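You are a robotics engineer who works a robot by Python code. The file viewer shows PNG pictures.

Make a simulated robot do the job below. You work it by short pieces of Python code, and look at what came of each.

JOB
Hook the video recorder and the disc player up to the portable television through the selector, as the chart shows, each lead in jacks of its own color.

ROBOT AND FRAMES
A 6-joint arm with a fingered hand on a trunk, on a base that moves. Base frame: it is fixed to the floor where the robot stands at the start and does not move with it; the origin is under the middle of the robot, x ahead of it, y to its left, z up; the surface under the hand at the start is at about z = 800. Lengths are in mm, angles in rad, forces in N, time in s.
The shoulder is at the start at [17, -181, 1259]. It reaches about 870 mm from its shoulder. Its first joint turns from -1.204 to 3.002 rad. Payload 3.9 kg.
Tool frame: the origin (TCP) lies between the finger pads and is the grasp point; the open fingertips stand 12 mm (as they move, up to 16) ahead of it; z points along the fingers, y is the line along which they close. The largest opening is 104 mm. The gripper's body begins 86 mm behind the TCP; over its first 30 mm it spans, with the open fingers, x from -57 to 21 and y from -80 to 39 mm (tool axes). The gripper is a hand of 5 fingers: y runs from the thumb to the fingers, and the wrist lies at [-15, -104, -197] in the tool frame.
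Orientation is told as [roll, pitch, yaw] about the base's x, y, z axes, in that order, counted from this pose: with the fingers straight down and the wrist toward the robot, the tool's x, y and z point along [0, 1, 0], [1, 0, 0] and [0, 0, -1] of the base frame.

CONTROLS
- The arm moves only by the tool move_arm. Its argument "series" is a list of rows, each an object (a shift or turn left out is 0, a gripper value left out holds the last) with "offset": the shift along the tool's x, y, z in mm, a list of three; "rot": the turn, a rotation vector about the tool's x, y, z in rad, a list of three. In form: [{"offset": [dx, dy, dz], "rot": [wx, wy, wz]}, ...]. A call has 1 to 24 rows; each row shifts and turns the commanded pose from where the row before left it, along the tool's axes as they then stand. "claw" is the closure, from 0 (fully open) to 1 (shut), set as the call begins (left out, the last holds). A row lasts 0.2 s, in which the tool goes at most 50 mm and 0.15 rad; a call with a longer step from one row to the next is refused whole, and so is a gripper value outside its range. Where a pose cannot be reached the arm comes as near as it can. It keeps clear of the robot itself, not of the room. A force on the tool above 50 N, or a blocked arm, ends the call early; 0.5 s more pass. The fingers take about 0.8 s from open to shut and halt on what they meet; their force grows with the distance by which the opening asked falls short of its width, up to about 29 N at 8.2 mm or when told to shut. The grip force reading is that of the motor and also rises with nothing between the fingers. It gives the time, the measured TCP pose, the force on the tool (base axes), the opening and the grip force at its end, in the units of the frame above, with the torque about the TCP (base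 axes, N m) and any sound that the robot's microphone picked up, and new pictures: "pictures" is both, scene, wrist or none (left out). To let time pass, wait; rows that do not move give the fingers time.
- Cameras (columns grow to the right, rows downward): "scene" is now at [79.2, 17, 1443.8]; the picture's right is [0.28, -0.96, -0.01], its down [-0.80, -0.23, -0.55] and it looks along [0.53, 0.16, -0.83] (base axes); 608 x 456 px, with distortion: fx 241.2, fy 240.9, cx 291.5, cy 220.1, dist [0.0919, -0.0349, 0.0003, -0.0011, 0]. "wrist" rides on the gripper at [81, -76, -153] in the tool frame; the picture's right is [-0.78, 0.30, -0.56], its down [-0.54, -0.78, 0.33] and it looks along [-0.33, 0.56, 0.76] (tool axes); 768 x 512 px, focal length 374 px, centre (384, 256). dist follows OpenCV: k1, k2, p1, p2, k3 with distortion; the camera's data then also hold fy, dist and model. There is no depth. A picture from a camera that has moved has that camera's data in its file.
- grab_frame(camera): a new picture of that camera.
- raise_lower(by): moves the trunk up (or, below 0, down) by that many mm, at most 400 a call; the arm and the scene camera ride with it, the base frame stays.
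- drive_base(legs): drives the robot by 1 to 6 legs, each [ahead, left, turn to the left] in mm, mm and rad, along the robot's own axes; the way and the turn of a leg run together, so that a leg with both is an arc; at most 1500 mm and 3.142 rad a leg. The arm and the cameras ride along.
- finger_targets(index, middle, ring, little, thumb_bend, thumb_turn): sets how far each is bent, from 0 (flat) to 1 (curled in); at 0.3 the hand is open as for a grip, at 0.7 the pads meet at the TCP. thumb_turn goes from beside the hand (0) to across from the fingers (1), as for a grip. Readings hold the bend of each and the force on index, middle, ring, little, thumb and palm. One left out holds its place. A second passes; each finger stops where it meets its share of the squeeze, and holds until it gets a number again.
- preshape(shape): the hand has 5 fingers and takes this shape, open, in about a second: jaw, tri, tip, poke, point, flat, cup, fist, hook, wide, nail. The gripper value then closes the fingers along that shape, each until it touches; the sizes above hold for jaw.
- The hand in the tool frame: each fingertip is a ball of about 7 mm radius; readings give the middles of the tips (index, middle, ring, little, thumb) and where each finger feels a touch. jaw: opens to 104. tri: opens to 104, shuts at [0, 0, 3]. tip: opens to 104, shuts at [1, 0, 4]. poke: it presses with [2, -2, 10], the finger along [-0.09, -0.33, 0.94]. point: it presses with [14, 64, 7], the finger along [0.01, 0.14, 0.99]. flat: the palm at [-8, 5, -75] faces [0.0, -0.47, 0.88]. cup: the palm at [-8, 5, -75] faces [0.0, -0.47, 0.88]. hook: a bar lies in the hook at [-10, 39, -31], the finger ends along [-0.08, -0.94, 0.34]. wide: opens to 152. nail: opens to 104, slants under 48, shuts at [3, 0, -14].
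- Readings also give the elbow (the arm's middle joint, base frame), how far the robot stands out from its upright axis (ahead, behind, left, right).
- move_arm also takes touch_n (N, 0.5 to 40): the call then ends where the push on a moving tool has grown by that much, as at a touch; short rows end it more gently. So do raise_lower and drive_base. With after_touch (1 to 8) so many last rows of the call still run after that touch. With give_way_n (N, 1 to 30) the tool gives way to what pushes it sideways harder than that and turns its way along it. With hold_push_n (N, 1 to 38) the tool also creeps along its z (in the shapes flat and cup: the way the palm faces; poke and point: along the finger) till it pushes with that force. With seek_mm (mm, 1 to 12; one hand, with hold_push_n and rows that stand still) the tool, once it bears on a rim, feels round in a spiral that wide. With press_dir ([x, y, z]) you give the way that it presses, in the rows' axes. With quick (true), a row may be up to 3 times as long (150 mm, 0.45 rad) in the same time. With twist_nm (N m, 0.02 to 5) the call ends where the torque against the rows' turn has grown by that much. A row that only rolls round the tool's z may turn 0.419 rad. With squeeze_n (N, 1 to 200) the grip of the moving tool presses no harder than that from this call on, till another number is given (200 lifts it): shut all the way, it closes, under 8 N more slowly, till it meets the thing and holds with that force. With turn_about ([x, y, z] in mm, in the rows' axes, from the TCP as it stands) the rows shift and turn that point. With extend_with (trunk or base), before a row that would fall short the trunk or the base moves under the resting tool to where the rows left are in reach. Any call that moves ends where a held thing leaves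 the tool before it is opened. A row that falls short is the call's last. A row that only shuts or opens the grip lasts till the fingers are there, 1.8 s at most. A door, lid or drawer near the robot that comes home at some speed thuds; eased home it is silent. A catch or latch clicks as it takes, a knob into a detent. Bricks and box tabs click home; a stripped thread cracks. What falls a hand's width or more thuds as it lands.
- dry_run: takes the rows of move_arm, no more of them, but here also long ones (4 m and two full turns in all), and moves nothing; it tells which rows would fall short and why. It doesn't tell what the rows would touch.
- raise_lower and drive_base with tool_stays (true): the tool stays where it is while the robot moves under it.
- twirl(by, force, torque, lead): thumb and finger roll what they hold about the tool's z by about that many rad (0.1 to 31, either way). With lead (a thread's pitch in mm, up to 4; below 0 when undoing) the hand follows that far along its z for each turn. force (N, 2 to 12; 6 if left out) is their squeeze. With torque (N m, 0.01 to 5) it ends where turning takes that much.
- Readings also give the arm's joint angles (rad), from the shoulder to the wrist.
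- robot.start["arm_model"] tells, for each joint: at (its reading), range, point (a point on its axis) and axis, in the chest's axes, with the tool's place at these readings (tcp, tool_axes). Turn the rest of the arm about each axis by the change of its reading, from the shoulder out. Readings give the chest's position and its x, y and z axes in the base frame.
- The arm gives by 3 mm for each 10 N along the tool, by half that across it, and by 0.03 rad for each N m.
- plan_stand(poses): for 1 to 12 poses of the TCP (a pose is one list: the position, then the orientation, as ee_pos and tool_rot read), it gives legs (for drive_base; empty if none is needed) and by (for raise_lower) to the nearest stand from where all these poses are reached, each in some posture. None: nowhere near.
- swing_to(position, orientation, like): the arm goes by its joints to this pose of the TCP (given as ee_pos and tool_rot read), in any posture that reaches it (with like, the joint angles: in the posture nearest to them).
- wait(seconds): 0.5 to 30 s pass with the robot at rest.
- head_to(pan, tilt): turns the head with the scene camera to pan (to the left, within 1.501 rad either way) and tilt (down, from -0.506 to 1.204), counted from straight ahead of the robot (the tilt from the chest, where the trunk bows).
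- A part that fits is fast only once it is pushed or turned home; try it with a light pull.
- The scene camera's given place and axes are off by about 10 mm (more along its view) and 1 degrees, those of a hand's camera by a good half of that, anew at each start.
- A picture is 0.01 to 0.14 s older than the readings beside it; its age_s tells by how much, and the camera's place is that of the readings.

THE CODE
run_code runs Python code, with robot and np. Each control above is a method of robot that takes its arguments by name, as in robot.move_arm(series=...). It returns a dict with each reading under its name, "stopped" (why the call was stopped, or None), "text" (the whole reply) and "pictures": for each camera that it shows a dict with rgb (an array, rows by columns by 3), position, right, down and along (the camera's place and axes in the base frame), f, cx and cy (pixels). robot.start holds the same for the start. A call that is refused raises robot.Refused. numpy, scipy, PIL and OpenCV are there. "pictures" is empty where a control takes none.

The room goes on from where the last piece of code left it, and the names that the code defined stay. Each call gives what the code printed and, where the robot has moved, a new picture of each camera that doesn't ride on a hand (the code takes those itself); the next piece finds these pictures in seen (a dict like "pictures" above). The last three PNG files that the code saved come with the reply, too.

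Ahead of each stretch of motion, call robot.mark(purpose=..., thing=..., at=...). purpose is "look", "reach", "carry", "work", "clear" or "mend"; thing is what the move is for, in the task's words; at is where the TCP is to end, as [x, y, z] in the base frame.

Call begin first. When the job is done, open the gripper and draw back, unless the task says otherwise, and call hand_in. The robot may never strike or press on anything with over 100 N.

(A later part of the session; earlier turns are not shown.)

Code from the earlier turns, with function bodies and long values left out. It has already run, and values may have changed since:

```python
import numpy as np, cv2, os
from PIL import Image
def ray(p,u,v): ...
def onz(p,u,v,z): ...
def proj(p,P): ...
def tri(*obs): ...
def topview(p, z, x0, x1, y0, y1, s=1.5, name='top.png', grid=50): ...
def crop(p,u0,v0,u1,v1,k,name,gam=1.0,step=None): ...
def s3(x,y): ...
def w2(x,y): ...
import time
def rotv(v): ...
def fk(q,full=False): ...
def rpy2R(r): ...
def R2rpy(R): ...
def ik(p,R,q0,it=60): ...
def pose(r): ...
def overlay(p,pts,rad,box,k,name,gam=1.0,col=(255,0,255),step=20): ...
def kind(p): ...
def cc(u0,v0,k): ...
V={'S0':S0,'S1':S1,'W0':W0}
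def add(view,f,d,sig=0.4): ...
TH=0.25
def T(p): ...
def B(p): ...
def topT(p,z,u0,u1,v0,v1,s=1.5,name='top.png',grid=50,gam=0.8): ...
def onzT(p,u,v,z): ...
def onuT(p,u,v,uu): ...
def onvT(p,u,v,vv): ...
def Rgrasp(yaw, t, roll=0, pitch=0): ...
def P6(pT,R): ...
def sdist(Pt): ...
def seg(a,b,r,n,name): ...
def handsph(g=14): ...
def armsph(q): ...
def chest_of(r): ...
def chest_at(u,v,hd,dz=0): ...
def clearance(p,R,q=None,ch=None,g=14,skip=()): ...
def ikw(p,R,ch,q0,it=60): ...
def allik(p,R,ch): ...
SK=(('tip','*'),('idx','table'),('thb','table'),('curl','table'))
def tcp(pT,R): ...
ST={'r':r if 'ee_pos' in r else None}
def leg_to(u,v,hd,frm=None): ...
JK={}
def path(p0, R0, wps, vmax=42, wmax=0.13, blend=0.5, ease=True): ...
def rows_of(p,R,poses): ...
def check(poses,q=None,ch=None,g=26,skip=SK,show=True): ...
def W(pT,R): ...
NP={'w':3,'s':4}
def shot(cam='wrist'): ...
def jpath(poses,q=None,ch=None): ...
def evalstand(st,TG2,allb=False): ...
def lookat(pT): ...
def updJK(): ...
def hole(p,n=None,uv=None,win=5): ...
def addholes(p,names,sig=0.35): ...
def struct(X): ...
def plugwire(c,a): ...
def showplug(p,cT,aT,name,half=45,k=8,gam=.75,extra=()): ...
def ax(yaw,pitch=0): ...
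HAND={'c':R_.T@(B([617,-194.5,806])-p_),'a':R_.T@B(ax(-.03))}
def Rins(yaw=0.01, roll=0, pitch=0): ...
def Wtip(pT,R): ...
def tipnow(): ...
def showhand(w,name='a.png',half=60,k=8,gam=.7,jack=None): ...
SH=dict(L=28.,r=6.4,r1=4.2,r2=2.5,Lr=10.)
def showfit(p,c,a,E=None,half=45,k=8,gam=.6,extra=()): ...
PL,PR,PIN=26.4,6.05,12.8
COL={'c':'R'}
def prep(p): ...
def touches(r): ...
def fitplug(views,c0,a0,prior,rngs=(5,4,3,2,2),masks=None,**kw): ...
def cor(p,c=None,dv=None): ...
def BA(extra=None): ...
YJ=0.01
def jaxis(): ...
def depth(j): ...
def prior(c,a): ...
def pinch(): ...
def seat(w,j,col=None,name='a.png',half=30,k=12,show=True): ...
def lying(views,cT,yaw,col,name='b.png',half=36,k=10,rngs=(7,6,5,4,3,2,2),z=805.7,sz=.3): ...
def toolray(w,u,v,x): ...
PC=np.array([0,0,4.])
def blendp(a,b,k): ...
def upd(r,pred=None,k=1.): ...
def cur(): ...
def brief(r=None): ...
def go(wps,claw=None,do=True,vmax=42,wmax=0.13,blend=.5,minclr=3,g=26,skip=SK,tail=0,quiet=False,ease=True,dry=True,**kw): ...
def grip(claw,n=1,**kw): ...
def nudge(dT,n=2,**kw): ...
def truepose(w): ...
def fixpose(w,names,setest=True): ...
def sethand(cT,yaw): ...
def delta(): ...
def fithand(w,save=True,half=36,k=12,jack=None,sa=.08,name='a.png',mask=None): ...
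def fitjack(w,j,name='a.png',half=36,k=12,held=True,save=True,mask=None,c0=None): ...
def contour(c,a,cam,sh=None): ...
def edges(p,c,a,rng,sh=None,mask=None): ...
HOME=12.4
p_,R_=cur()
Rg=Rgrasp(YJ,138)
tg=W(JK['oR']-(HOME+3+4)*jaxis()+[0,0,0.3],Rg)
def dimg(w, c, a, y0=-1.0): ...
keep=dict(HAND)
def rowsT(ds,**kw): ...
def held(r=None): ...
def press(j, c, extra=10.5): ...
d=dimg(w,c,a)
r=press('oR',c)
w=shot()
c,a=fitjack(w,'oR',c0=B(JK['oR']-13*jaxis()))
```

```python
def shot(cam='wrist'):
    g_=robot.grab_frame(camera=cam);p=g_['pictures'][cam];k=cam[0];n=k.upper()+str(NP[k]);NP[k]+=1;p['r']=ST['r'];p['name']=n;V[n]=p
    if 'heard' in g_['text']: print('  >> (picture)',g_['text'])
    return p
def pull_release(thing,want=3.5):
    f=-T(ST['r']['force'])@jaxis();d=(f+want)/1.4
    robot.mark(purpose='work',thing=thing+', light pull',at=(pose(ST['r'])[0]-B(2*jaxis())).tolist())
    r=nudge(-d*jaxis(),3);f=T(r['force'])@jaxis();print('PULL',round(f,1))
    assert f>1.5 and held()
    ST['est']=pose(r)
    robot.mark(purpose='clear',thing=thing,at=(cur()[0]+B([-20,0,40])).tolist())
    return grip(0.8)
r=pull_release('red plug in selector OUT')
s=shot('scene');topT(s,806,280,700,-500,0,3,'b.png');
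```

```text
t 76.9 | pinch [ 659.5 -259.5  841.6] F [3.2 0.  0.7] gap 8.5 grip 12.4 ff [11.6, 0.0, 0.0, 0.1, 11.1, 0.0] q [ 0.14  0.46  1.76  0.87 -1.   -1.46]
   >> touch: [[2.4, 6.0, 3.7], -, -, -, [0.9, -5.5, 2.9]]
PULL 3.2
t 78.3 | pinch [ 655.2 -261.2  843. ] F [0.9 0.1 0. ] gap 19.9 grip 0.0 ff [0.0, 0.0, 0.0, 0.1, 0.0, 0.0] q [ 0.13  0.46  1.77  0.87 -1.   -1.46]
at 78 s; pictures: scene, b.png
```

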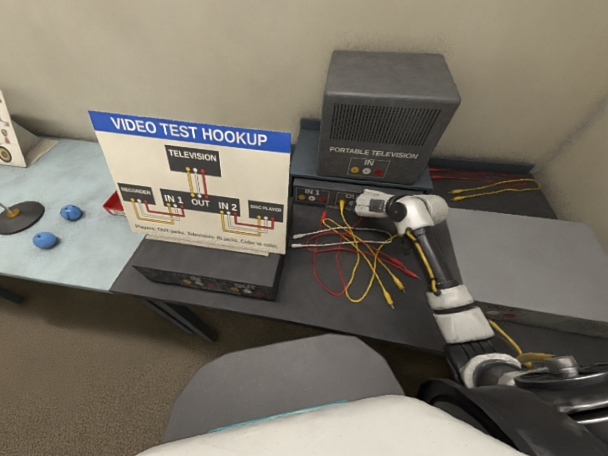

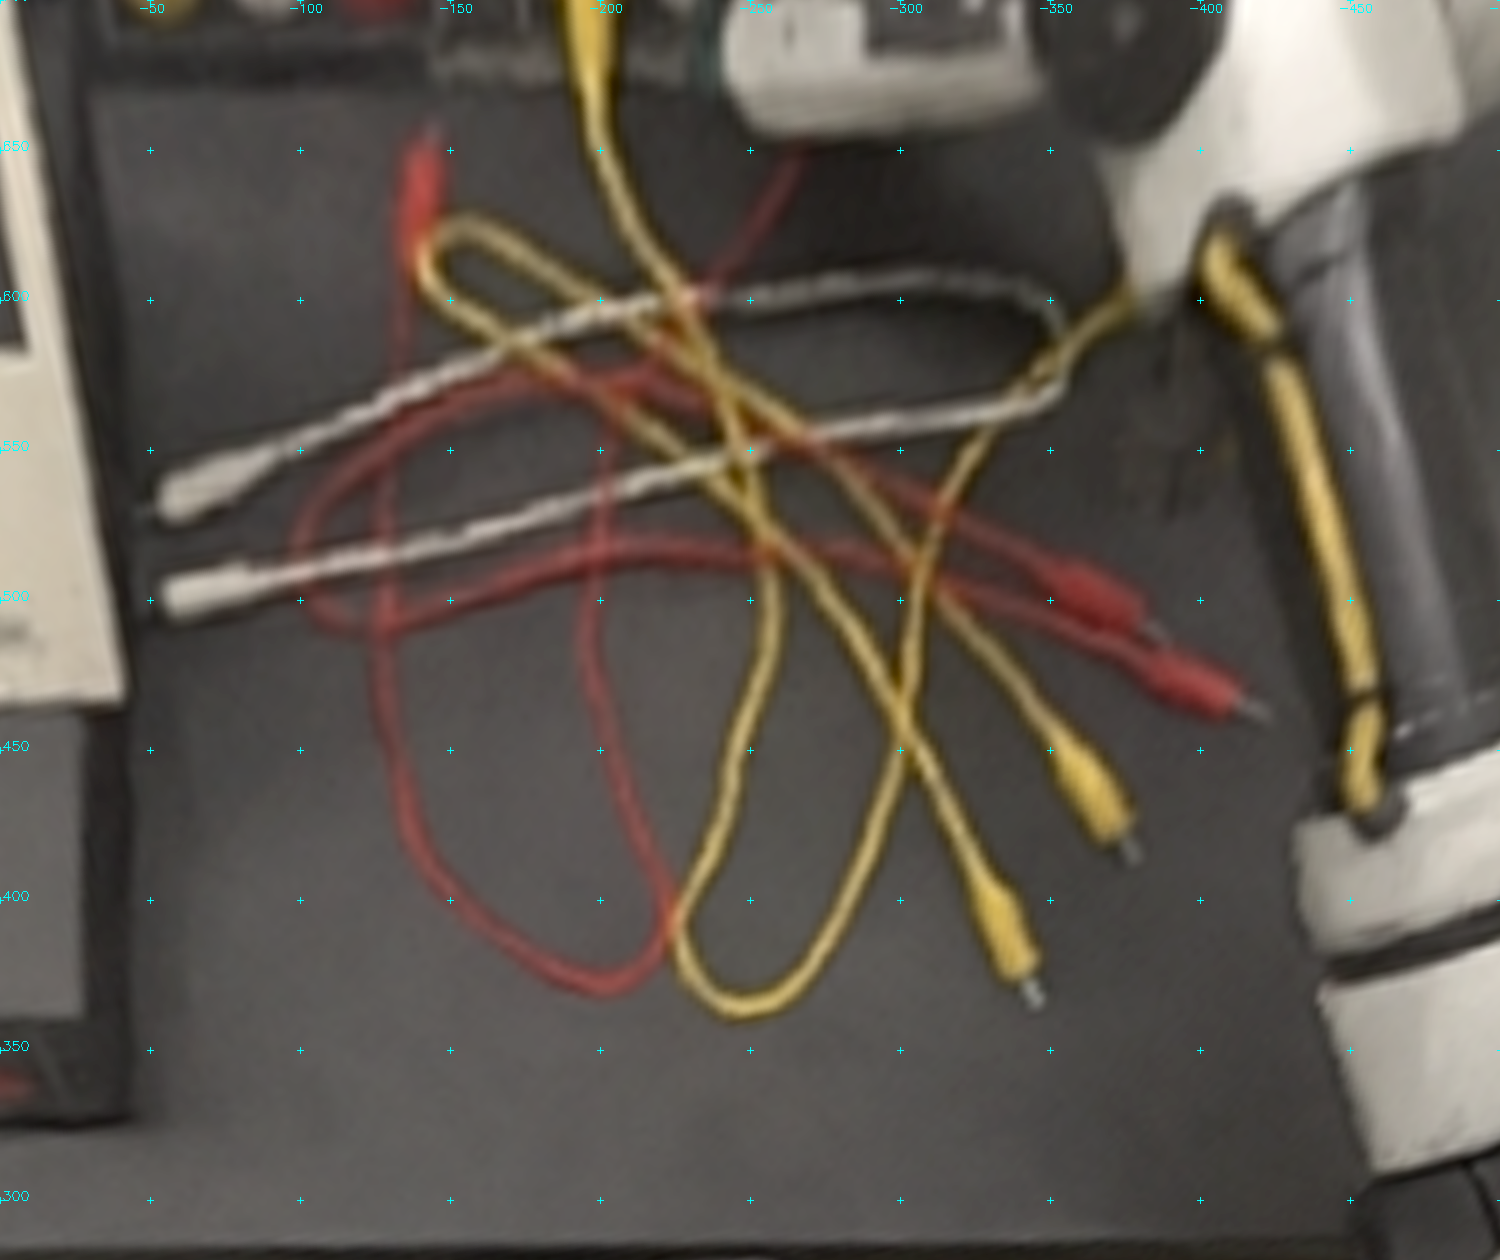

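```python
def evalstand(st,TG2,branch=-1):
    ch=chest_at(*st);print('stand',st)
    for n,(pT,yaw,t,ro) in TG2.items():
        R=Rgrasp(yaw,t,ro);p=tcp(pT,R)
        qs=[q for q in allik(p,R,ch) if branch==0 or q[5]*branch>0]
        if not qs: print('  ',n,'none')
        for q in qs: print('  ',n,q[[0,1,3,4,5,6]].round(2),clearance(p,R,q,ch,skip=SK)[:2])
TG3={'red2':((474,-394,808),-2.0,131,0),'yel1a':((442,-363,808),-2.55,131,0),'yel1b':((390,-334,808),-2.78,131,0),'in2Y':((660,-327,842),0,131,-5),'in2R':((660,-395,842),0,131,-25)}
for st in [(44,-147,.35,0),(70,-80,-.1,0),(100,-50,-.35,0),(120,0,-.55,0)]: evalstand(st,TG3)
```

```text
stand (44, -147, 0.35, 0)
   red2 [ 0.   -0.03  1.6  -1.04 -1.57  0.48] [(25.0, 'cam', 'table'), (76.0, 'curl', 'disc')]
   yel1a none
   yel1b none
   in2Y [-0.02  0.65  1.79  0.96 -0.78 -1.53] [(14.0, 'curl', 'sel'), (41.0, 'curl', 'shelf')]
   in2R [-0.03  0.68  1.79  0.69 -0.94 -1.54] [(12.0, 'cam', 'disc'), (13.0, 'curl', 'sel')]
stand (70, -80, -0.1, 0)
   red2 [ 0.11 -0.28  1.43 -1.27 -1.19  0.3 ] [(25.0, 'cam', 'table'), (76.0, 'curl', 'disc')]
   yel1a [ 0.31 -0.3   1.15 -1.28 -1.69  0.7 ] [(25.0, 'cam', 'table'), (68.0, 'fore', 'chart')]
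   yel1b [ 0.25 -0.34  1.22 -1.27 -1.88  0.82] [(25.0, 'cam', 'table'), (55.0, 'fore', 'chart')]
   in2Y [ 0.41  0.17  1.49  0.88 -1.23 -2.03] [(14.0, 'curl', 'sel'), (41.0, 'curl', 'shelf')]
   in2R [ 0.43  0.17  1.48  0.59 -1.26 -2.15] [(12.0, 'cam', 'disc'), (13.0, 'curl', 'sel')]
stand (100, -50, -0.35, 0)
   red2 none
   yel1a none
   yel1b none
   in2Y [ 0.53 -0.05  1.34  0.79 -1.35 -2.22] [(14.0, 'curl', 'sel'), (41.0, 'curl', 'shelf')]
   in2R [ 0.56 -0.05  1.32  0.51 -1.33 -2.36] [(12.0, 'cam', 'disc'), (13.0, 'curl', 'sel')]
stand (120, 0, -0.55, 0)
   red2 none
   yel1a none
   yel1b none
   in2Y [ 0.69 -0.14  1.08  0.79 -1.39 -2.39] [(14.0, 'curl', 'sel'), (41.0, 'curl', 'shelf')]
   in2R [ 0.71 -0.15  1.06  0.51 -1.32 -2.53] [(12.0, 'cam', 'disc'), (13.0, 'curl', 'sel')]
at 78 s; pictures: none, as the robot has not moved
```

```python
def quick_ik(p,R,ch,seeds):
    for s in seeds:
        q,e=ikw(p,R,ch,s,30)
        if e<.5 and q[5]<0: return q
SD=[np.array([.3,.3,0,1.5,c,-1.2,e]) for c,e in[(0.5,-1.5),(-1.2,0.5),(-1,2),(1.3,1),(1.3,-2.5)]]
def okq(q): return q is not None and q[1]>-.12 and q[5]>-1.85 and q[5]<-.3 and .5<q[3]<2.3 and abs(q[6])<2.85 and abs(q[4])<2.7
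def search(targets,us,vs,hs,dzs=(0,),minc=15,top=8,ref=None):
    out=[];x,y,h0=ST['r']['robot x, y, heading'];ref=ref or (*T([x,y,0])[:2],h0-TH)
    for u in us:
      for v in vs:
        for h_ in hs:
          for dz in dzs:
            ch=chest_at(u,v,h_,dz);qs=[];mc=999
            for pT,yaw,t,ro in targets:
                R=Rgrasp(yaw,t,ro);p=tcp(pT,R);q=quick_ik(p,R,ch,SD)
                if not okq(q): break
                c2,r2,n2=armsph(q);D=sdist(T(ch[0]+c2@ch[1].T));c=min((d-r2).min() for d in D.values());mc=min(mc,c)
                if c<minc: break
                qs.append(q)
            else: out.append((np.hypot(u-ref[0],v-ref[1])+300*abs(h_-ref[2])+abs(dz),(u,v,h_,dz),round(mc),[q[[0,1,3,4,5,6]].round(2).tolist() for q in qs]))
    out.sort(key=lambda o:o[0])
    for o in out[:top]: print(o[1:])
    print(len(out),'found')
t0=time.time()
for t in(131,42):
    print('t',t);search([((442,-363,808),-2.55,t,0)],(0,60,120),(-300,-200,-100,0,100),(-.5,-.2,.1,.4,.7),top=6)
print(time.time()-t0)
```

```text
t 131
((60, 0, 0.1, 0), 45, [[0.23, 0.05, 1.32, -0.94, -1.79, 0.67]])
((0, 0, 0.1, 0), 46, [[0.43, 0.06, 1.04, -0.93, -1.73, 0.73]])
((120, 0, 0.1, 0), 44, [[0.05, 0.05, 1.55, -0.95, -1.82, 0.64]])
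((0, 100, 0.4, 0), 50, [[0.05, 0.6, 1.3, -0.31, -1.82, 0.89]])
((60, 100, 0.1, 0), 44, [[0.22, 0.28, 1.28, -0.72, -1.71, 0.67]])
((0, 100, 0.1, 0), 45, [[0.44, 0.25, 0.98, -0.77, -1.62, 0.7]])
11 found
t 42
((60, -100, 0.7, 0), 51, [[-0.31, 1.08, 1.5, 1.81, -1.84, -1.31]])
((120, -100, 0.7, 0), 50, [[-0.63, 1.28, 1.73, 1.99, -1.51, -1.32]])
((120, -200, 0.7, 0), 57, [[-0.32, 0.94, 1.83, 1.75, -1.77, -0.99]])
((60, 0, 0.7, 0), 44, [[-0.44, 1.19, 1.28, 1.86, -1.82, -1.62]])
((120, 0, 0.7, 0), 42, [[-0.91, 1.46, 1.51, 2.2, -1.41, -1.7]])
((120, 100, 0.7, 0), 33, [[-0.84, 1.33, 1.19, 2.08, -1.6, -1.94]])
6 found
15.06894850730896
at 78 s; pictures: none, as the robot has not moved
```

```python
TG3={'red2':((474,-394,808),-2.0,131,0),'yel1a':((442,-363,808),-2.55,131,0),'yel1b':((390,-334,808),-2.78,131,0),'in2Y':((660,-327,842),0,133,-5),'in2R':((660,-395,842),0,133,-28),
'dY':((372,-524,842),0,133,0),'dYl':((372,-524,842),0,133,-35),'dR':((372,-592,842),0,133,0),'dRl':((372,-592,842),0,133,-35),'dYA':((372,-524,842),0,42,0),'dRA':((372,-592,842),0,42,0)}
for st in [(70,-10,.1,0),(20,-20,0.05,0),(-60,-80,-0.1,0),(-100,-150,-.2,0)]: evalstand(st,TG3)
```

```text
stand (70, -10, 0.1, 0)
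   red2 [ 0.    0.09  1.59 -0.91 -1.35  0.35] [(25.0, 'cam', 'table'), (76.0, 'curl', 'disc')]
   yel1a [ 0.2   0.03  1.36 -0.96 -1.8   0.66] [(25.0, 'cam', 'table'), (74.0, 'wrist', 'chart')]
   yel1b [ 0.16 -0.01  1.42 -0.95 -2.    0.79] [(25.0, 'cam', 'table'), (60.0, 'fore', 'chart')]
   in2Y [ 0.23  0.63  1.54  1.26 -1.03 -1.94] [(12.0, 'curl', 'sel'), (39.0, 'curl', 'shelf')]
   in2R [ 0.24  0.61  1.56  0.86 -1.11 -1.97] [(11.0, 'curl', 'sel'), (23.0, 'cam', 'disc')]
   dY none
   dYl none
   dR none
   dRl none
   dYA none
   dRA none
stand (20, -20, 0.05, 0)
   red2 [ 0.19  0.01  1.37 -0.99 -1.29  0.34] [(25.0, 'cam', 'table'), (76.0, 'curl', 'disc')]
   yel1a [ 0.4  -0.03  1.09 -1.01 -1.73  0.71] [(25.0, 'cam', 'table'), (72.0, 'fore', 'chart')]
   yel1b [ 0.35 -0.06  1.17 -0.99 -1.94  0.83] [(25.0, 'cam', 'table'), (58.0, 'fore', 'chart')]
   in2Y [ 0.5   0.44  1.26  1.12 -1.14 -2.07] [(12.0, 'curl', 'sel'), (39.0, 'curl', 'shelf')]
   in2R [ 0.51  0.42  1.28  0.73 -1.17 -2.14] [(11.0, 'curl', 'sel'), (23.0, 'cam', 'disc')]
   dY [-1.13  1.79  1.21 -2.57 -1.02  2.8 ] [(17.0, 'curl', 'disc'), (76.0, 'palm', 'table')]
   dYl none
   dR [-0.43  1.35  1.04  2.76 -1.13 -2.96] [(17.0, 'curl', 'disc'), (76.0, 'palm', 'table')]
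   dRl none
   dYA [-0.78  1.01  1.93 -0.35 -1.01  2.89] [(16.0, 'idx', 'disc'), (57.0, 'palm', 'table')]
   dRA none
stand (-60, -80, -0.1, 0)
   red2 [ 0.55 -0.21  0.8  -1.25 -1.2   0.52] [(25.0, 'cam', 'table'), (76.0, 'curl', 'disc')]
   yel1a none
   yel1b [ 0.84 -0.27  0.31 -1.   -1.8   1.17] [(25.0, 'cam', 'table'), (52.0, 'hub', 'chart')]
   in2Y none
   in2R none
   dY [ 0.02  0.93  1.55  1.83 -1.02 -2.26] [(17.0, 'curl', 'disc'), (76.0, 'palm', 'table')]
   dYl [-0.08  0.72  1.9   0.85 -1.07 -1.98] [(14.0, 'curl', 'disc'), (53.0, 'palm', 'table')]
   dR [ 0.19  0.93  1.24  1.89 -1.21 -2.44] [(17.0, 'curl', 'disc'), (76.0, 'palm', 'table')]
   dRl [-0.05  0.87  1.74  1.08 -0.97 -2.11] [(14.0, 'curl', 'disc'), (53.0, 'palm', 'table')]
   dYA [-0.08  0.27  1.78 -0.45 -1.05  1.95] [(16.0, 'idx', 'disc'), (57.0, 'palm', 'table')]
   dRA [-0.08  0.48  1.69 -0.29 -0.97  2.03] [(16.0, 'idx', 'disc'), (57.0, 'palm', 'table')]
stand (-100, -150, -0.2, 0)
   red2 none
   yel1a none
   yel1b none
   in2Y none
   in2R none
   dY [ 0.25  0.53  1.59  1.37 -1.25 -2.09] [(17.0, 'curl', 'disc'), (76.0, 'palm', 'table')]
   dYl [ 0.19  0.21  1.82  0.5  -1.37 -2.19] [(14.0, 'curl', 'disc'), (53.0, 'palm', 'table')]
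   dR [ 0.36  0.62  1.35  1.5  -1.3  -2.25] [(17.0, 'curl', 'disc'), (76.0, 'palm', 'table')]
   dRl [ 0.23  0.4   1.7   0.7  -1.3  -2.21] [(14.0, 'curl', 'disc'), (53.0, 'palm', 'table')]
   dYA [ 0.1  -0.1   1.64 -0.71 -0.98  1.77] [(16.0, 'idx', 'disc'), (57.0, 'palm', 'table')]
   dRA [ 0.14  0.09  1.59 -0.53 -0.98  1.79] [(16.0, 'idx', 'disc'), (57.0, 'palm', 'table')]
at 78 s; pictures: none, as the robot has not moved
```

```python
p_,R_=cur();Rg=Rgrasp(-2.0,131)
hov=W((476,-388,872),Rg)
robot.mark(purpose='reach',thing='second red lead, first plug',at=tcp((472,-397,808),Rg).tolist())
r=go([(p_+B([-30,0,60]),R_),W((540,-350,925),Rgrasp(-1.0,135)),hov],claw=0.8,minclr=0)
w=shot();crop(w,0,0,768,512,2,'a.png',gam=.8,step=50);
cR,yR=lying([w],(472,-397),-2.0,'R')
```

```text
rows 19 ik err 0.0 jump 0.2 q end [ 0.07 -0.04  0.    1.74 -1.07 -1.67  0.29] [(23.0, 'curl', 'sel', 0), (44.0, 'curl', 'shelf', 0), (46.0, 'curl', 'tv', 0), (70.0, 'elbow', 'table', 18)]
Traceback (most recent call last):
  File "code66", line 5, in <module>
    r=go([(p_+B([-30,0,60]),R_),W((540,-350,925),Rgrasp(-1.0,135)),hov],claw=0.8,minclr=0)
  File "code43", line 25, in go
    tx=dryrun();assert tx.startswith('every row'),tx
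                       ~~~~~~~~~~~~~^^^^^^^^^^^^^
AssertionError: would fall short: row 12, 13, 14, 15, 16, 17, 18, 19 (row 12: the arm would meet the robot's body; short by 11.0 mm and 0.122 rad; another posture of the arm reaches the last pose; with extend_with the robot looks for a place from which the rows are in reach)
at 78 s; pictures: scene
```

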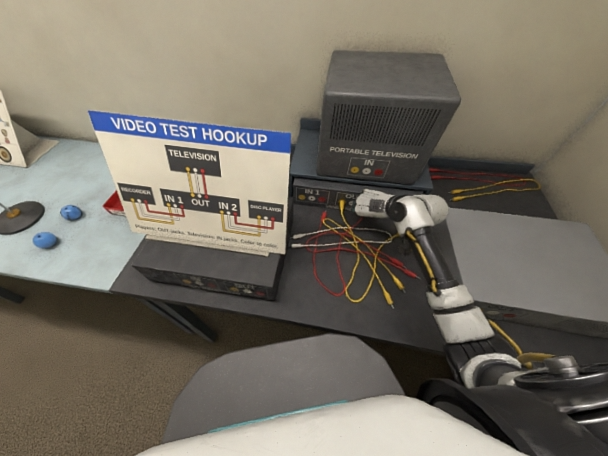

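```python
ps=path(p_,R_,[(p_+B([-30,0,60]),R_),W((540,-350,925),Rgrasp(-1.0,135)),hov]);print(jpath(ps).round(2))
def dryq(q):
    # is this arm posture accepted? straight joint path from the present one
    q0=np.array(ST['r']['joint angles']);ch=chest_of(ST['r']);ps=[]
    for k in np.linspace(0,1,21)[1:]:
        p,R=fk(q0+(np.array(q)-q0)*k);ps.append((ch[0]+ch[1]@p,ch[1]@R))
    return robot.dry_run(series=rows_of(*cur(),ps))['text'].split('\n')[0][:150]
for q in ([.1,.5,0,1.6,-1.0,-1.65,.3],[.1,.5,0,1.6,-1.0,-1.3,.3],[.1,.5,0,1.6,-1.0,-1.8,.67],[.1,0.0,0,1.6,.8,-1.,-1.4],[-.2,0.1,0,2.1,.8,-1.,-1.4],[.2,0.03,0,1.36,-.96,-1.8,.66],[0,0.09,0,1.59,-.91,-1.35,.35]): print(q,dryq(q))
```

```text
[[ 0.11  0.49  1.83  0.88 -1.01 -1.4   0.  ]
 [ 0.06  0.54  1.96  0.83 -1.03 -1.27  0.01]
 [-0.01  0.54  2.07  0.66 -1.03 -1.07  0.  ]
 [-0.06  0.5   2.13  0.49 -1.04 -0.93  0.  ]
 [-0.09  0.44  2.17  0.32 -1.07 -0.82  0.04]
 [-0.11  0.38  2.2   0.16 -1.11 -0.73  0.02]
 [-0.12  0.3   2.22  0.01 -1.15 -0.66  0.01]
 [-0.12  0.23  2.22 -0.13 -1.18 -0.6   0.  ]
 [-0.11  0.15  2.21 -0.28 -1.21 -0.54  0.01]
 [-0.11  0.08  2.19 -0.42 -1.23 -0.48  0.01]
 [-0.09  0.03  2.16 -0.56 -1.25 -0.4   0.01]
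 [-0.08 -0.02  2.11 -0.68 -1.27 -0.31  0.02]
 [-0.06 -0.04  2.06 -0.79 -1.31 -0.21  0.01]
 [-0.04 -0.06  2.   -0.88 -1.36 -0.11  0.01]
 [-0.02 -0.07  1.94 -0.96 -1.42 -0.    0.01]
 [ 0.01 -0.07  1.87 -1.01 -1.49  0.1   0.01]
 [ 0.03 -0.06  1.81 -1.05 -1.58  0.2   0.01]
 [ 0.06 -0.05  1.76 -1.06 -1.64  0.26  0.  ]
 [ 0.07 -0.04  1.74 -1.07 -1.67  0.29  0.  ]]
[0.1, 0.5, 0, 1.6, -1.0, -1.65, 0.3] every row is in reach
[0.1, 0.5, 0, 1.6, -1.0, -1.3, 0.3] every row is in reach
[0.1, 0.5, 0, 1.6, -1.0, -1.8, 0.67] every row is in reach
[0.1, 0.0, 0, 1.6, 0.8, -1.0, -1.4] every row is in reach
[-0.2, 0.1, 0, 2.1, 0.8, -1.0, -1.4] every row is in reach
[0.2, 0.03, 0, 1.36, -0.96, -1.8, 0.66] every row is in reach
[0, 0.09, 0, 1.59, -0.91, -1.35, 0.35] every row is in reach
at 78 s; pictures: scene
```

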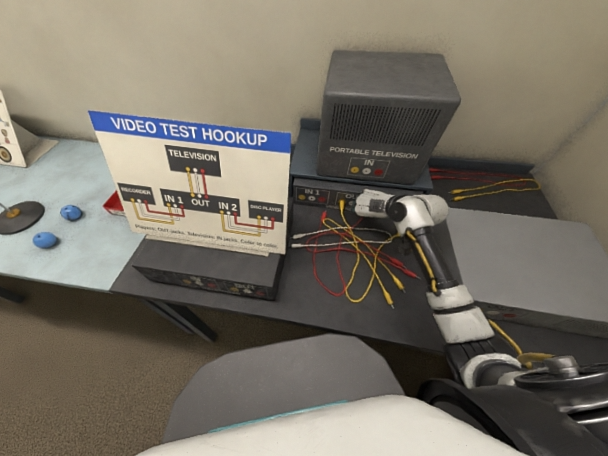

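```python
def okq(q): return q is not None and q[1]>.05-.35*max(q[0],0) and q[5]>-1.85 and q[5]<-.3 and .5<q[3]<2.3 and abs(q[6])<2.85 and abs(q[4])<2.7
def before_drive(wp,st):
    # the pose to take now so that the tool is at wp once the base stands at st
    x,y,h0=ST['r']['robot x, y, heading'];Q=rotv([0,0,h0-(st[2]+TH)])
    return (np.array([x,y,0])+Q@(wp[0]-B([st[0],st[1],0])),Q@wp[1])
def ride_check(sts,n=8,g=26):
    x,y,h0=ST['r']['robot x, y, heading'];a=np.r_[T([x,y,0])[:2],h0-TH];q=np.array(ST['r']['joint angles']);dz=ST['r']['chest position'][2]-1259;out=[]
    ch0=chest_of(ST['r']);p0,R0=cur()
    for st in sts:
        for k in np.linspace(0,1,n)[1:]:
            s=a+(np.array(st[:3])-a)*k;Q=rotv([0,0,s[2]+TH-h0]);f=lambda P_:B([s[0],s[1],0])+Q@(P_-[x,y,0])
            out.append(clearance(f(p0),Q@R0,q,(f(ch0[0]),Q@ch0[1]),g)[0])
        a=np.array(st[:3])
    print('ride',min(out));return min(out)[0]
def drive(*sts,minclr=15,**kw):
    assert kw.get('tool_stays') or ride_check(sts)>=minclr
    x,y,h0=ST['r']['robot x, y, heading'];legs=[];frm=(x,y,h0)
    for st in sts: legs.append(leg_to(*st[:3],frm=frm));frm=(*B([st[0],st[1],0])[:2],st[2]+TH)
    r=upd(robot.drive_base(legs=legs,**kw));brief();x,y,hd=r['robot x, y, heading'];print('   base',T([x,y,0])[:2].round(0),round(hd-TH,3));return r
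st2=(65,10,0.1)
mid=before_drive(W((520,-375,925),Rgrasp(-0.95,135)),st2);print(T(mid[0]))
r=go([(p_+B([-25,0,60]),R_),mid],claw=0.8,minclr=0)
r=drive(st2)
r=go([hov])
w=shot();crop(w,0,0,768,512,2,'a.png',gam=.8,step=50);
cR,yR=lying([w],(472,-397),-2.0,'R')
```

```text
[ 577.505 -407.199  927.828]
rows 9 ik err 0.0 jump 0.23 q end [-0.42  0.95  0.    2.17  0.03 -0.85  0.02] [(22.0, 'curl', 'sel', 0), (42.0, 'curl', 'shelf', 0), (45.0, 'curl', 'tv', 0), (71.0, 'thb', 'disc', 8)]
t 81.3 | pinch [ 578.4 -408.3  925.2] F [-0.2 -1.  -0.2] gap 19.9 grip 0.1 ff [0.1, 0.0, 0.1, 0.0, 0.0, 0.0] q [-0.4   0.91  2.19  0.03 -0.88 -0.04]
ride (64.0, 'tip', 'disc')
t 83.4 | pinch [ 519.8 -369.   925. ] F [-0.1  0.5 -0.6] gap 19.9 grip 0.1 ff [0.1, 0.0, 0.1, 0.0, 0.0, 0.1] q [-0.4   0.9   2.19  0.03 -0.89 -0.04]
   base [63. 13.] 0.106
rows 10 ik err 0.0 jump 0.16 q end [ 0.06  0.16  0.    1.73 -0.82 -1.49  0.19] [(74.0, 'elbow', 'table', 9), (80.0, 'hub', 'chart', 7), (84.0, 'curl', 'disc', 9), (135.0, 'curl', 'sel', 1)]
t 86.6 | pinch [ 476.  -387.6  872.2] F [-0.2 -0.5  0.9] gap 19.9 grip 0.2 ff [0.1, 0.0, 0.0, 0.1, 0.0, 0.0] q [ 0.06  0.16  1.74 -0.82 -1.5   0.19]
lying [ 469.4 -396.9  805.7] yaw -1.95 pitch -0.02 n [48]
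at 87 s; pictures: scene, a.png, b.png
```

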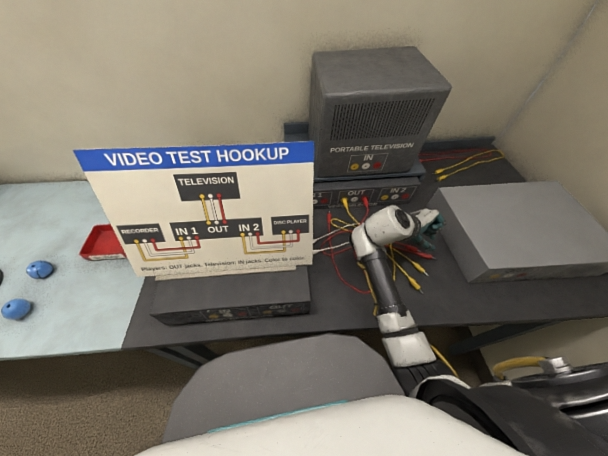

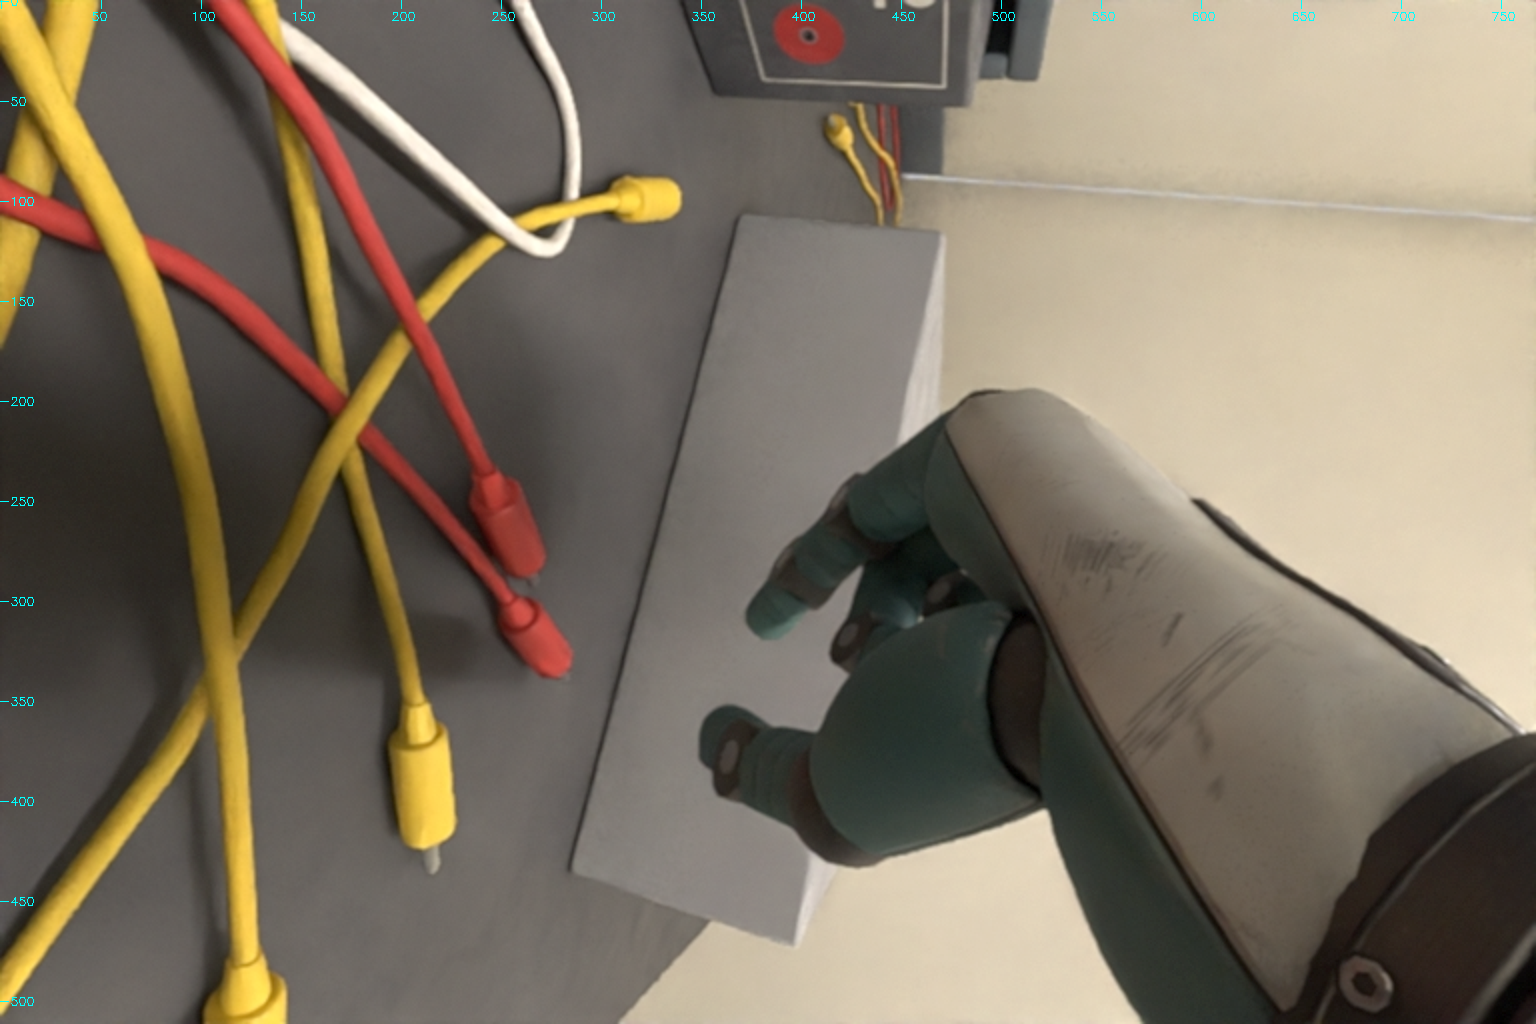

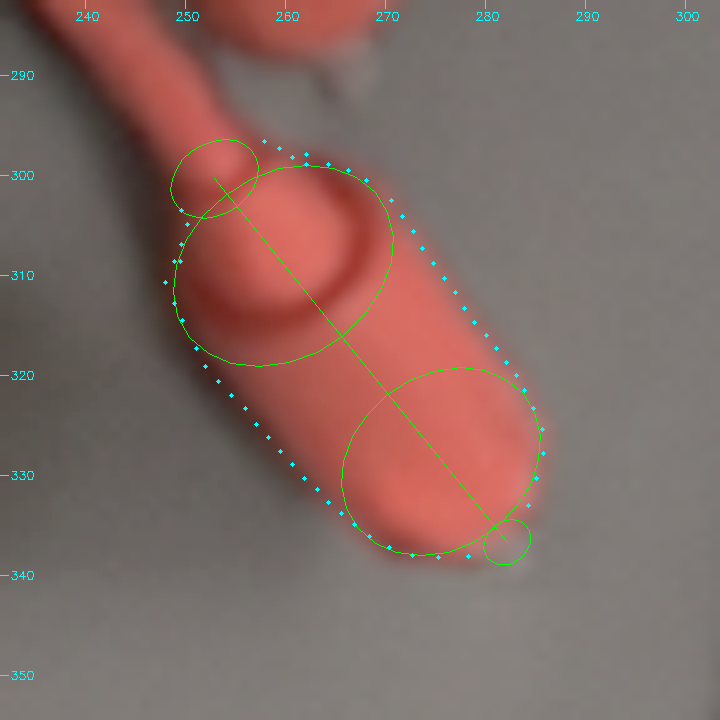

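```python
def descend(cT,yaw,t,back=2.5,claw=0.8,zp=806.0,surf=0,via=22):
    Rg=Rgrasp(yaw,t);gp=np.array(cT)-back*ax(yaw);gp[2]=zp+surf
    return go([W(gp+[0,0,via],Rg),W(gp,Rg)],claw=claw,vmax=16,tail=1,minclr=0)
r=descend(cR,yR,128,zp=805.5)
w=shot();cR2,yR2=lying([w],cR,yR,'R',half=50,k=8,sz=1.)
p_,R_=pose(r);print('plug in tool',R_.T@(B(cR2)-p_))
```

```text
rows 6 ik err 0.0 jump 0.05 q end [-0.01  0.15  0.    1.55 -0.9  -1.3   0.34] [(13.0, 'cam', 'table', 5), (79.0, 'idx', 'disc', 3), (81.0, 'hub', 'chart', 0)]
t 88.2 | pinch [ 471.4 -395.2  807.4] F [-0.1 -0.1  5.3] gap 19.8 grip 0.0 ff [3.1, 0.0, 0.1, 0.0, 1.8, 0.0] q [-0.    0.15  1.56 -0.91 -1.3   0.34]
   >> touch: [[2.5, 19.7, 13.3], -, -, -, [2.8, -21.0, 11.8]]
lying [ 469.9 -397.4  805.8] yaw -1.899 pitch -0.015 n [39]
plug in tool [-0.257 -0.578  6.957]
at 88 s; pictures: scene, b.png
```

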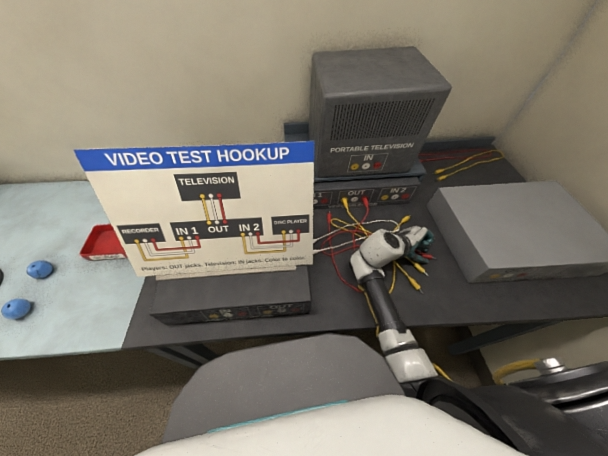

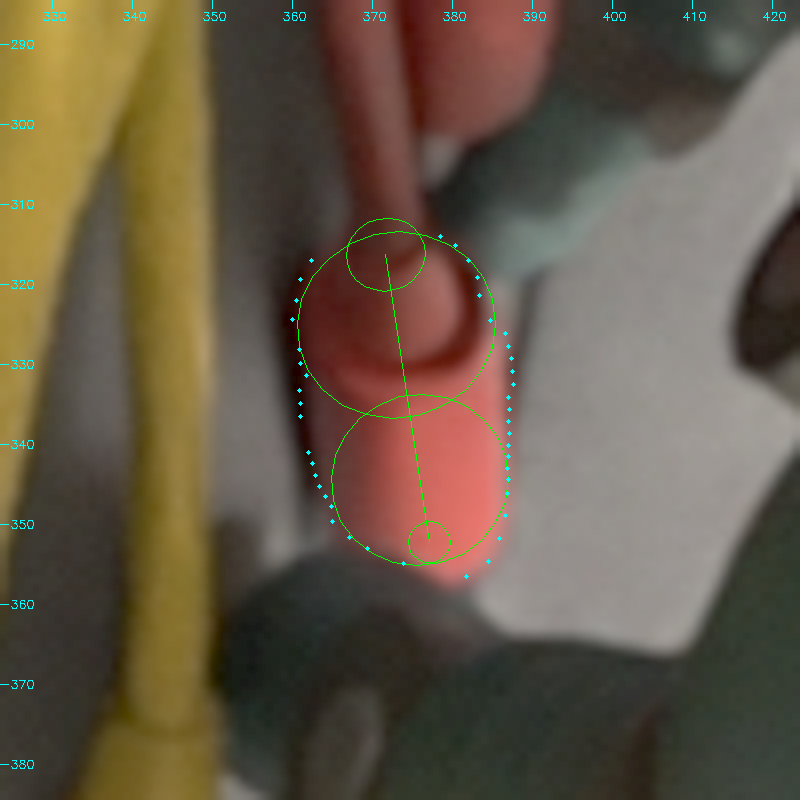

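```python
sethand(cR2,(yR+yR2)/2)
r=grip(1.0,squeeze_n=12.5)
p_,R_=cur();Ri=Rins(roll=-33);pre=Wtip(JK['i2R']-14*jaxis(),Ri)
robot.mark(purpose='carry',thing='red lead to selector IN 2',at=pre[0].tolist())
wps=[(p_+[0,0,40],R_),W((520,-395,870),Rgrasp(-1.0,128,-12)),W((590,-392,858),Rgrasp(-.15,128,-30)),pre]
ps=go(wps,do=False,g=14)
r=go(wps,g=14,tail=1,claw=1.0,vmax=35)
w=shot();crop(w,0,0,768,512,2,'b.png',gam=.8,step=50)
fixpose(w,['i2Y','i2W']);COL['ring']=False;fithand(w,jack='i2R',sa=.12);
```

```text
hand [-0.3 -0.8  7. ] [-0.613  0.023  0.789]
t 89.0 | pinch [ 472.3 -395.1  808. ] F [1.9 0.2 7.4] gap 2.0 grip 4.1 ff [8.4, 0.1, 0.0, 0.0, 2.0, 0.0] q [-0.    0.15  1.56 -0.91 -1.3   0.34]
   >> touch: [[2.7, 13.6, 12.4], -, -, -, [-0.2, -4.2, 5.4]]
rows 18 ik err 0.0 jump 0.23 q end [ 0.1   0.7   0.    1.63  0.87 -0.95 -2.01] [(17.0, 'cam', 'disc', 17), (34.0, 'cam', 'table', 0), (43.0, 'curl', 'sel', 17), (84.0, 'wrist', 'chart', 0)]
every row is in reach
rows 18 ik err 0.0 jump 0.23 q end [ 0.1   0.7   0.    1.63  0.87 -0.95 -2.01] [(17.0, 'cam', 'disc', 17), (31.0, 'cam', 'table', 0), (43.0, 'curl', 'sel', 17), (83.0, 'wrist', 'chart', 0)]
t 93.2 | pinch [ 633.2 -394.8  841.8] F [0.3 0.  0.2] gap 4.4 grip 5.8 ff [5.6, 0.0, 0.0, 0.0, 5.1, 0.0] q [ 0.1   0.69  1.65  0.84 -0.97 -1.99]
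   >> touch: [[2.3, 6.2, 4.7], -, -, -, [1.5, -5.9, 4.9]]
fixpose ['i2W'] before 1.3 after 0.1 tcp shift [0.  0.5 0.5] vs est [0.  0.4 0.4]
in hand c [ 3.1 -0.4  7.6] a [-0.605 -0.102  0.79 ] out,ahead (4.7, 1.0) | yaw,pitch deg [-6.   3.1] tip shift [-1.8 -4.1 -1.2] n 31 rear px [366.2 321.4] ('tip-jack', array([-15.8,  -4.9,  -2. ]))
at 93 s; pictures: scene, b.png, a.png
```

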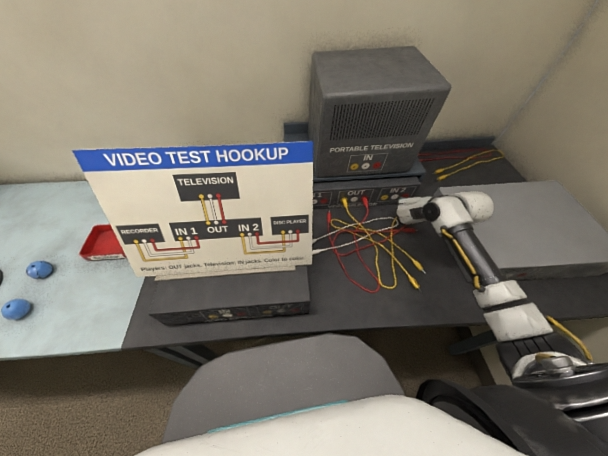

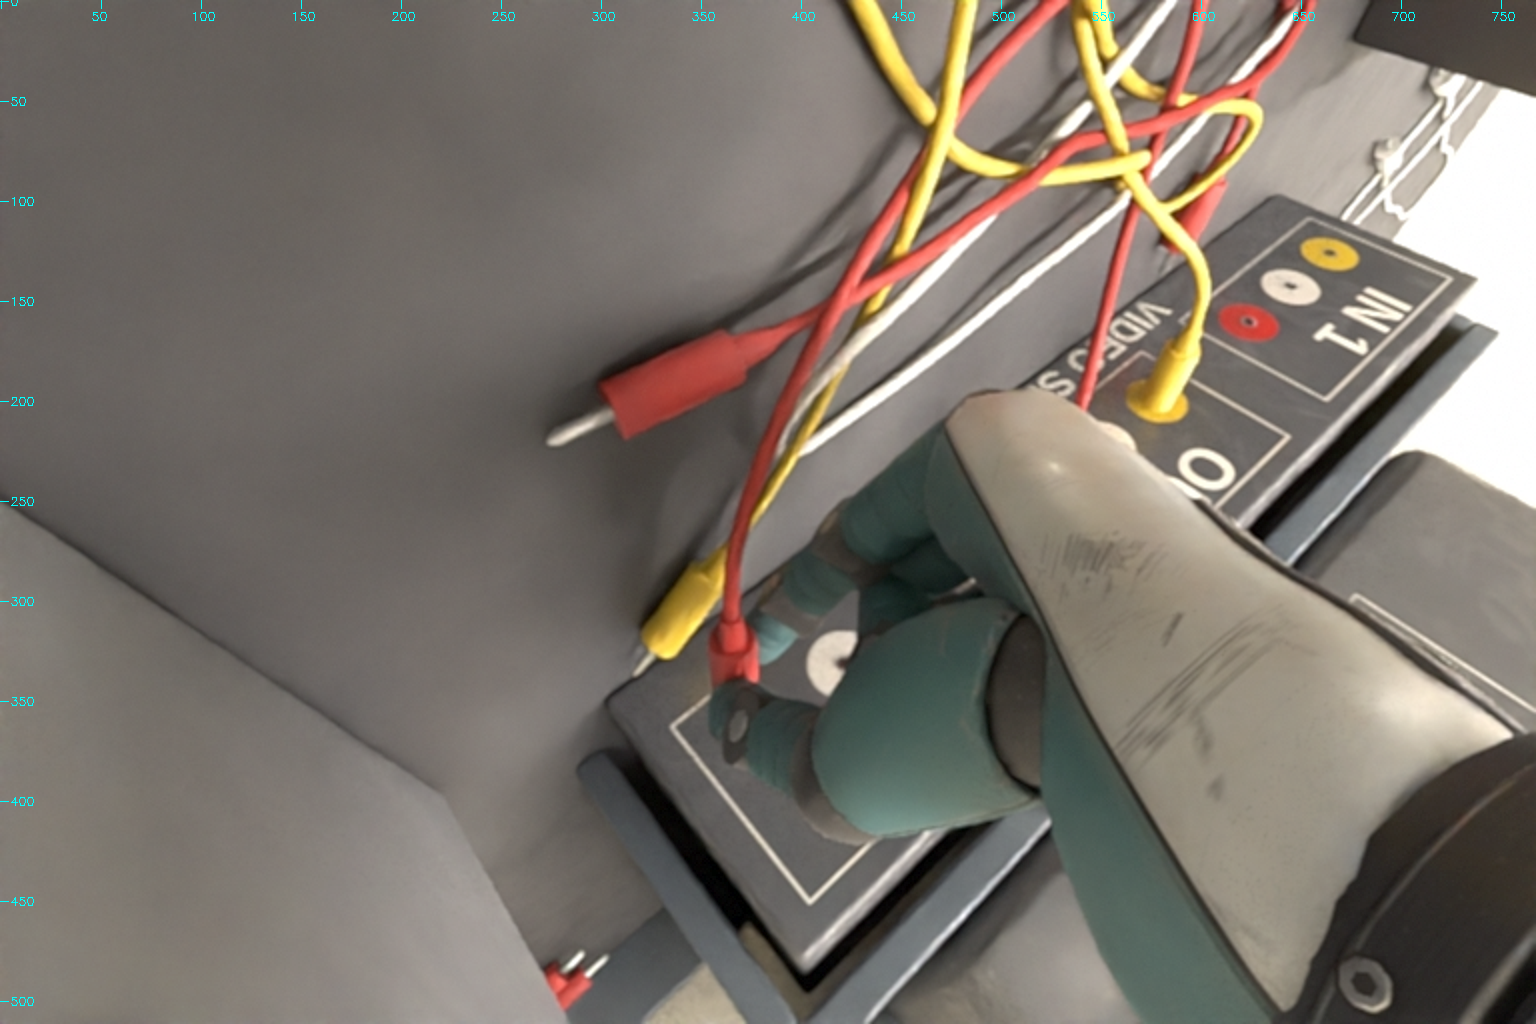

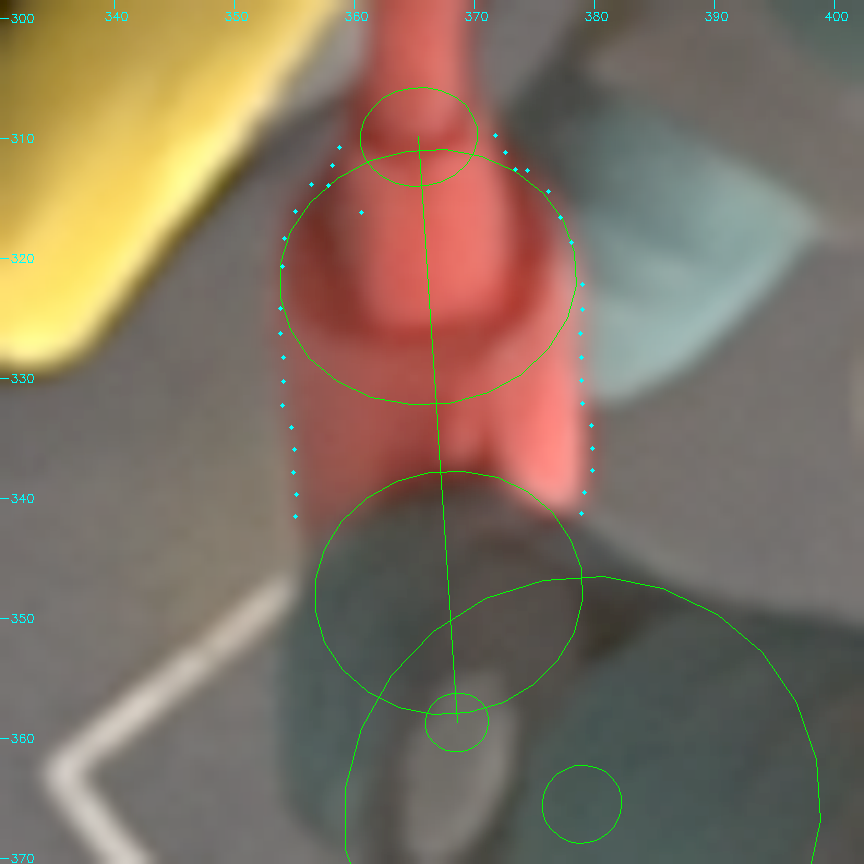

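```python
def shotn(n=4):
    w=shot();ims=[w['rgb'].astype(np.float32)]
    for i in range(n-1): ims.append(robot.grab_frame(camera='wrist')['pictures']['wrist']['rgb'].astype(np.float32))
    w['rgb']=np.clip(np.mean(ims,0)+.5,0,255).astype(np.uint8);return w
SH['Lr']=11.
def plugwire(c,a):
    a=a/np.linalg.norm(a);e1=np.cross(a,[0,0,1.]);e1/=np.linalg.norm(e1);e2=np.cross(a,e1);th=np.linspace(0,2*np.pi,25)[:,None]
    ring=lambda s,r:c+a*s+r*(np.cos(th)*e1+np.sin(th)*e2)
    return [ring(PL/2,PR),ring(-PL/2,PR),ring(-PL/2,4.2),ring(PL/2+PIN,1.5),ring(-PL/2-SH['Lr'],2.4)]
w=shotn(6);fixpose(w,['i1Y','i1W','i1R','i2W']);im=fithand(w,jack='i2R',sa=.12,name=None,half=30,k=14)
p,R=truepose(w);u,v=proj(cor(w),p+R@HAND['c'])[0]
raw=crop(w,int(u)-30,int(v)-30,int(u)+30,int(v)+30,14,None).astype(float);g_=raw[...,0];g_=np.clip((g_-np.percentile(g_,30))/(g_.max()-np.percentile(g_,30)),0,1)*255
Image.fromarray(np.hstack([im,np.repeat(g_[...,None],3,2).astype(np.uint8)])).save('a.png')
s=shot('scene');crop(s,370,185,450,245,14,'b.png',gam=.7,step=10);
```

```text
fixpose ['i1Y', 'i1W', 'i1R', 'i2W'] before 1.4 after 0.8 tcp shift [0.1 0.5 0.6] vs est [0.1 0.1 0.2]
in hand c [ 4.1 -0.7  8.7] a [-0.545 -0.169  0.822] out,ahead (5.9, 1.8) | yaw,pitch deg [-11.3   2.1] tip shift [-0.  -3.5 -1.5] n 26 rear px [365.7 320.7] ('tip-jack', array([-15.7,  -8.3,  -3.4]))
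at 97 s; pictures: a.png, b.png
```

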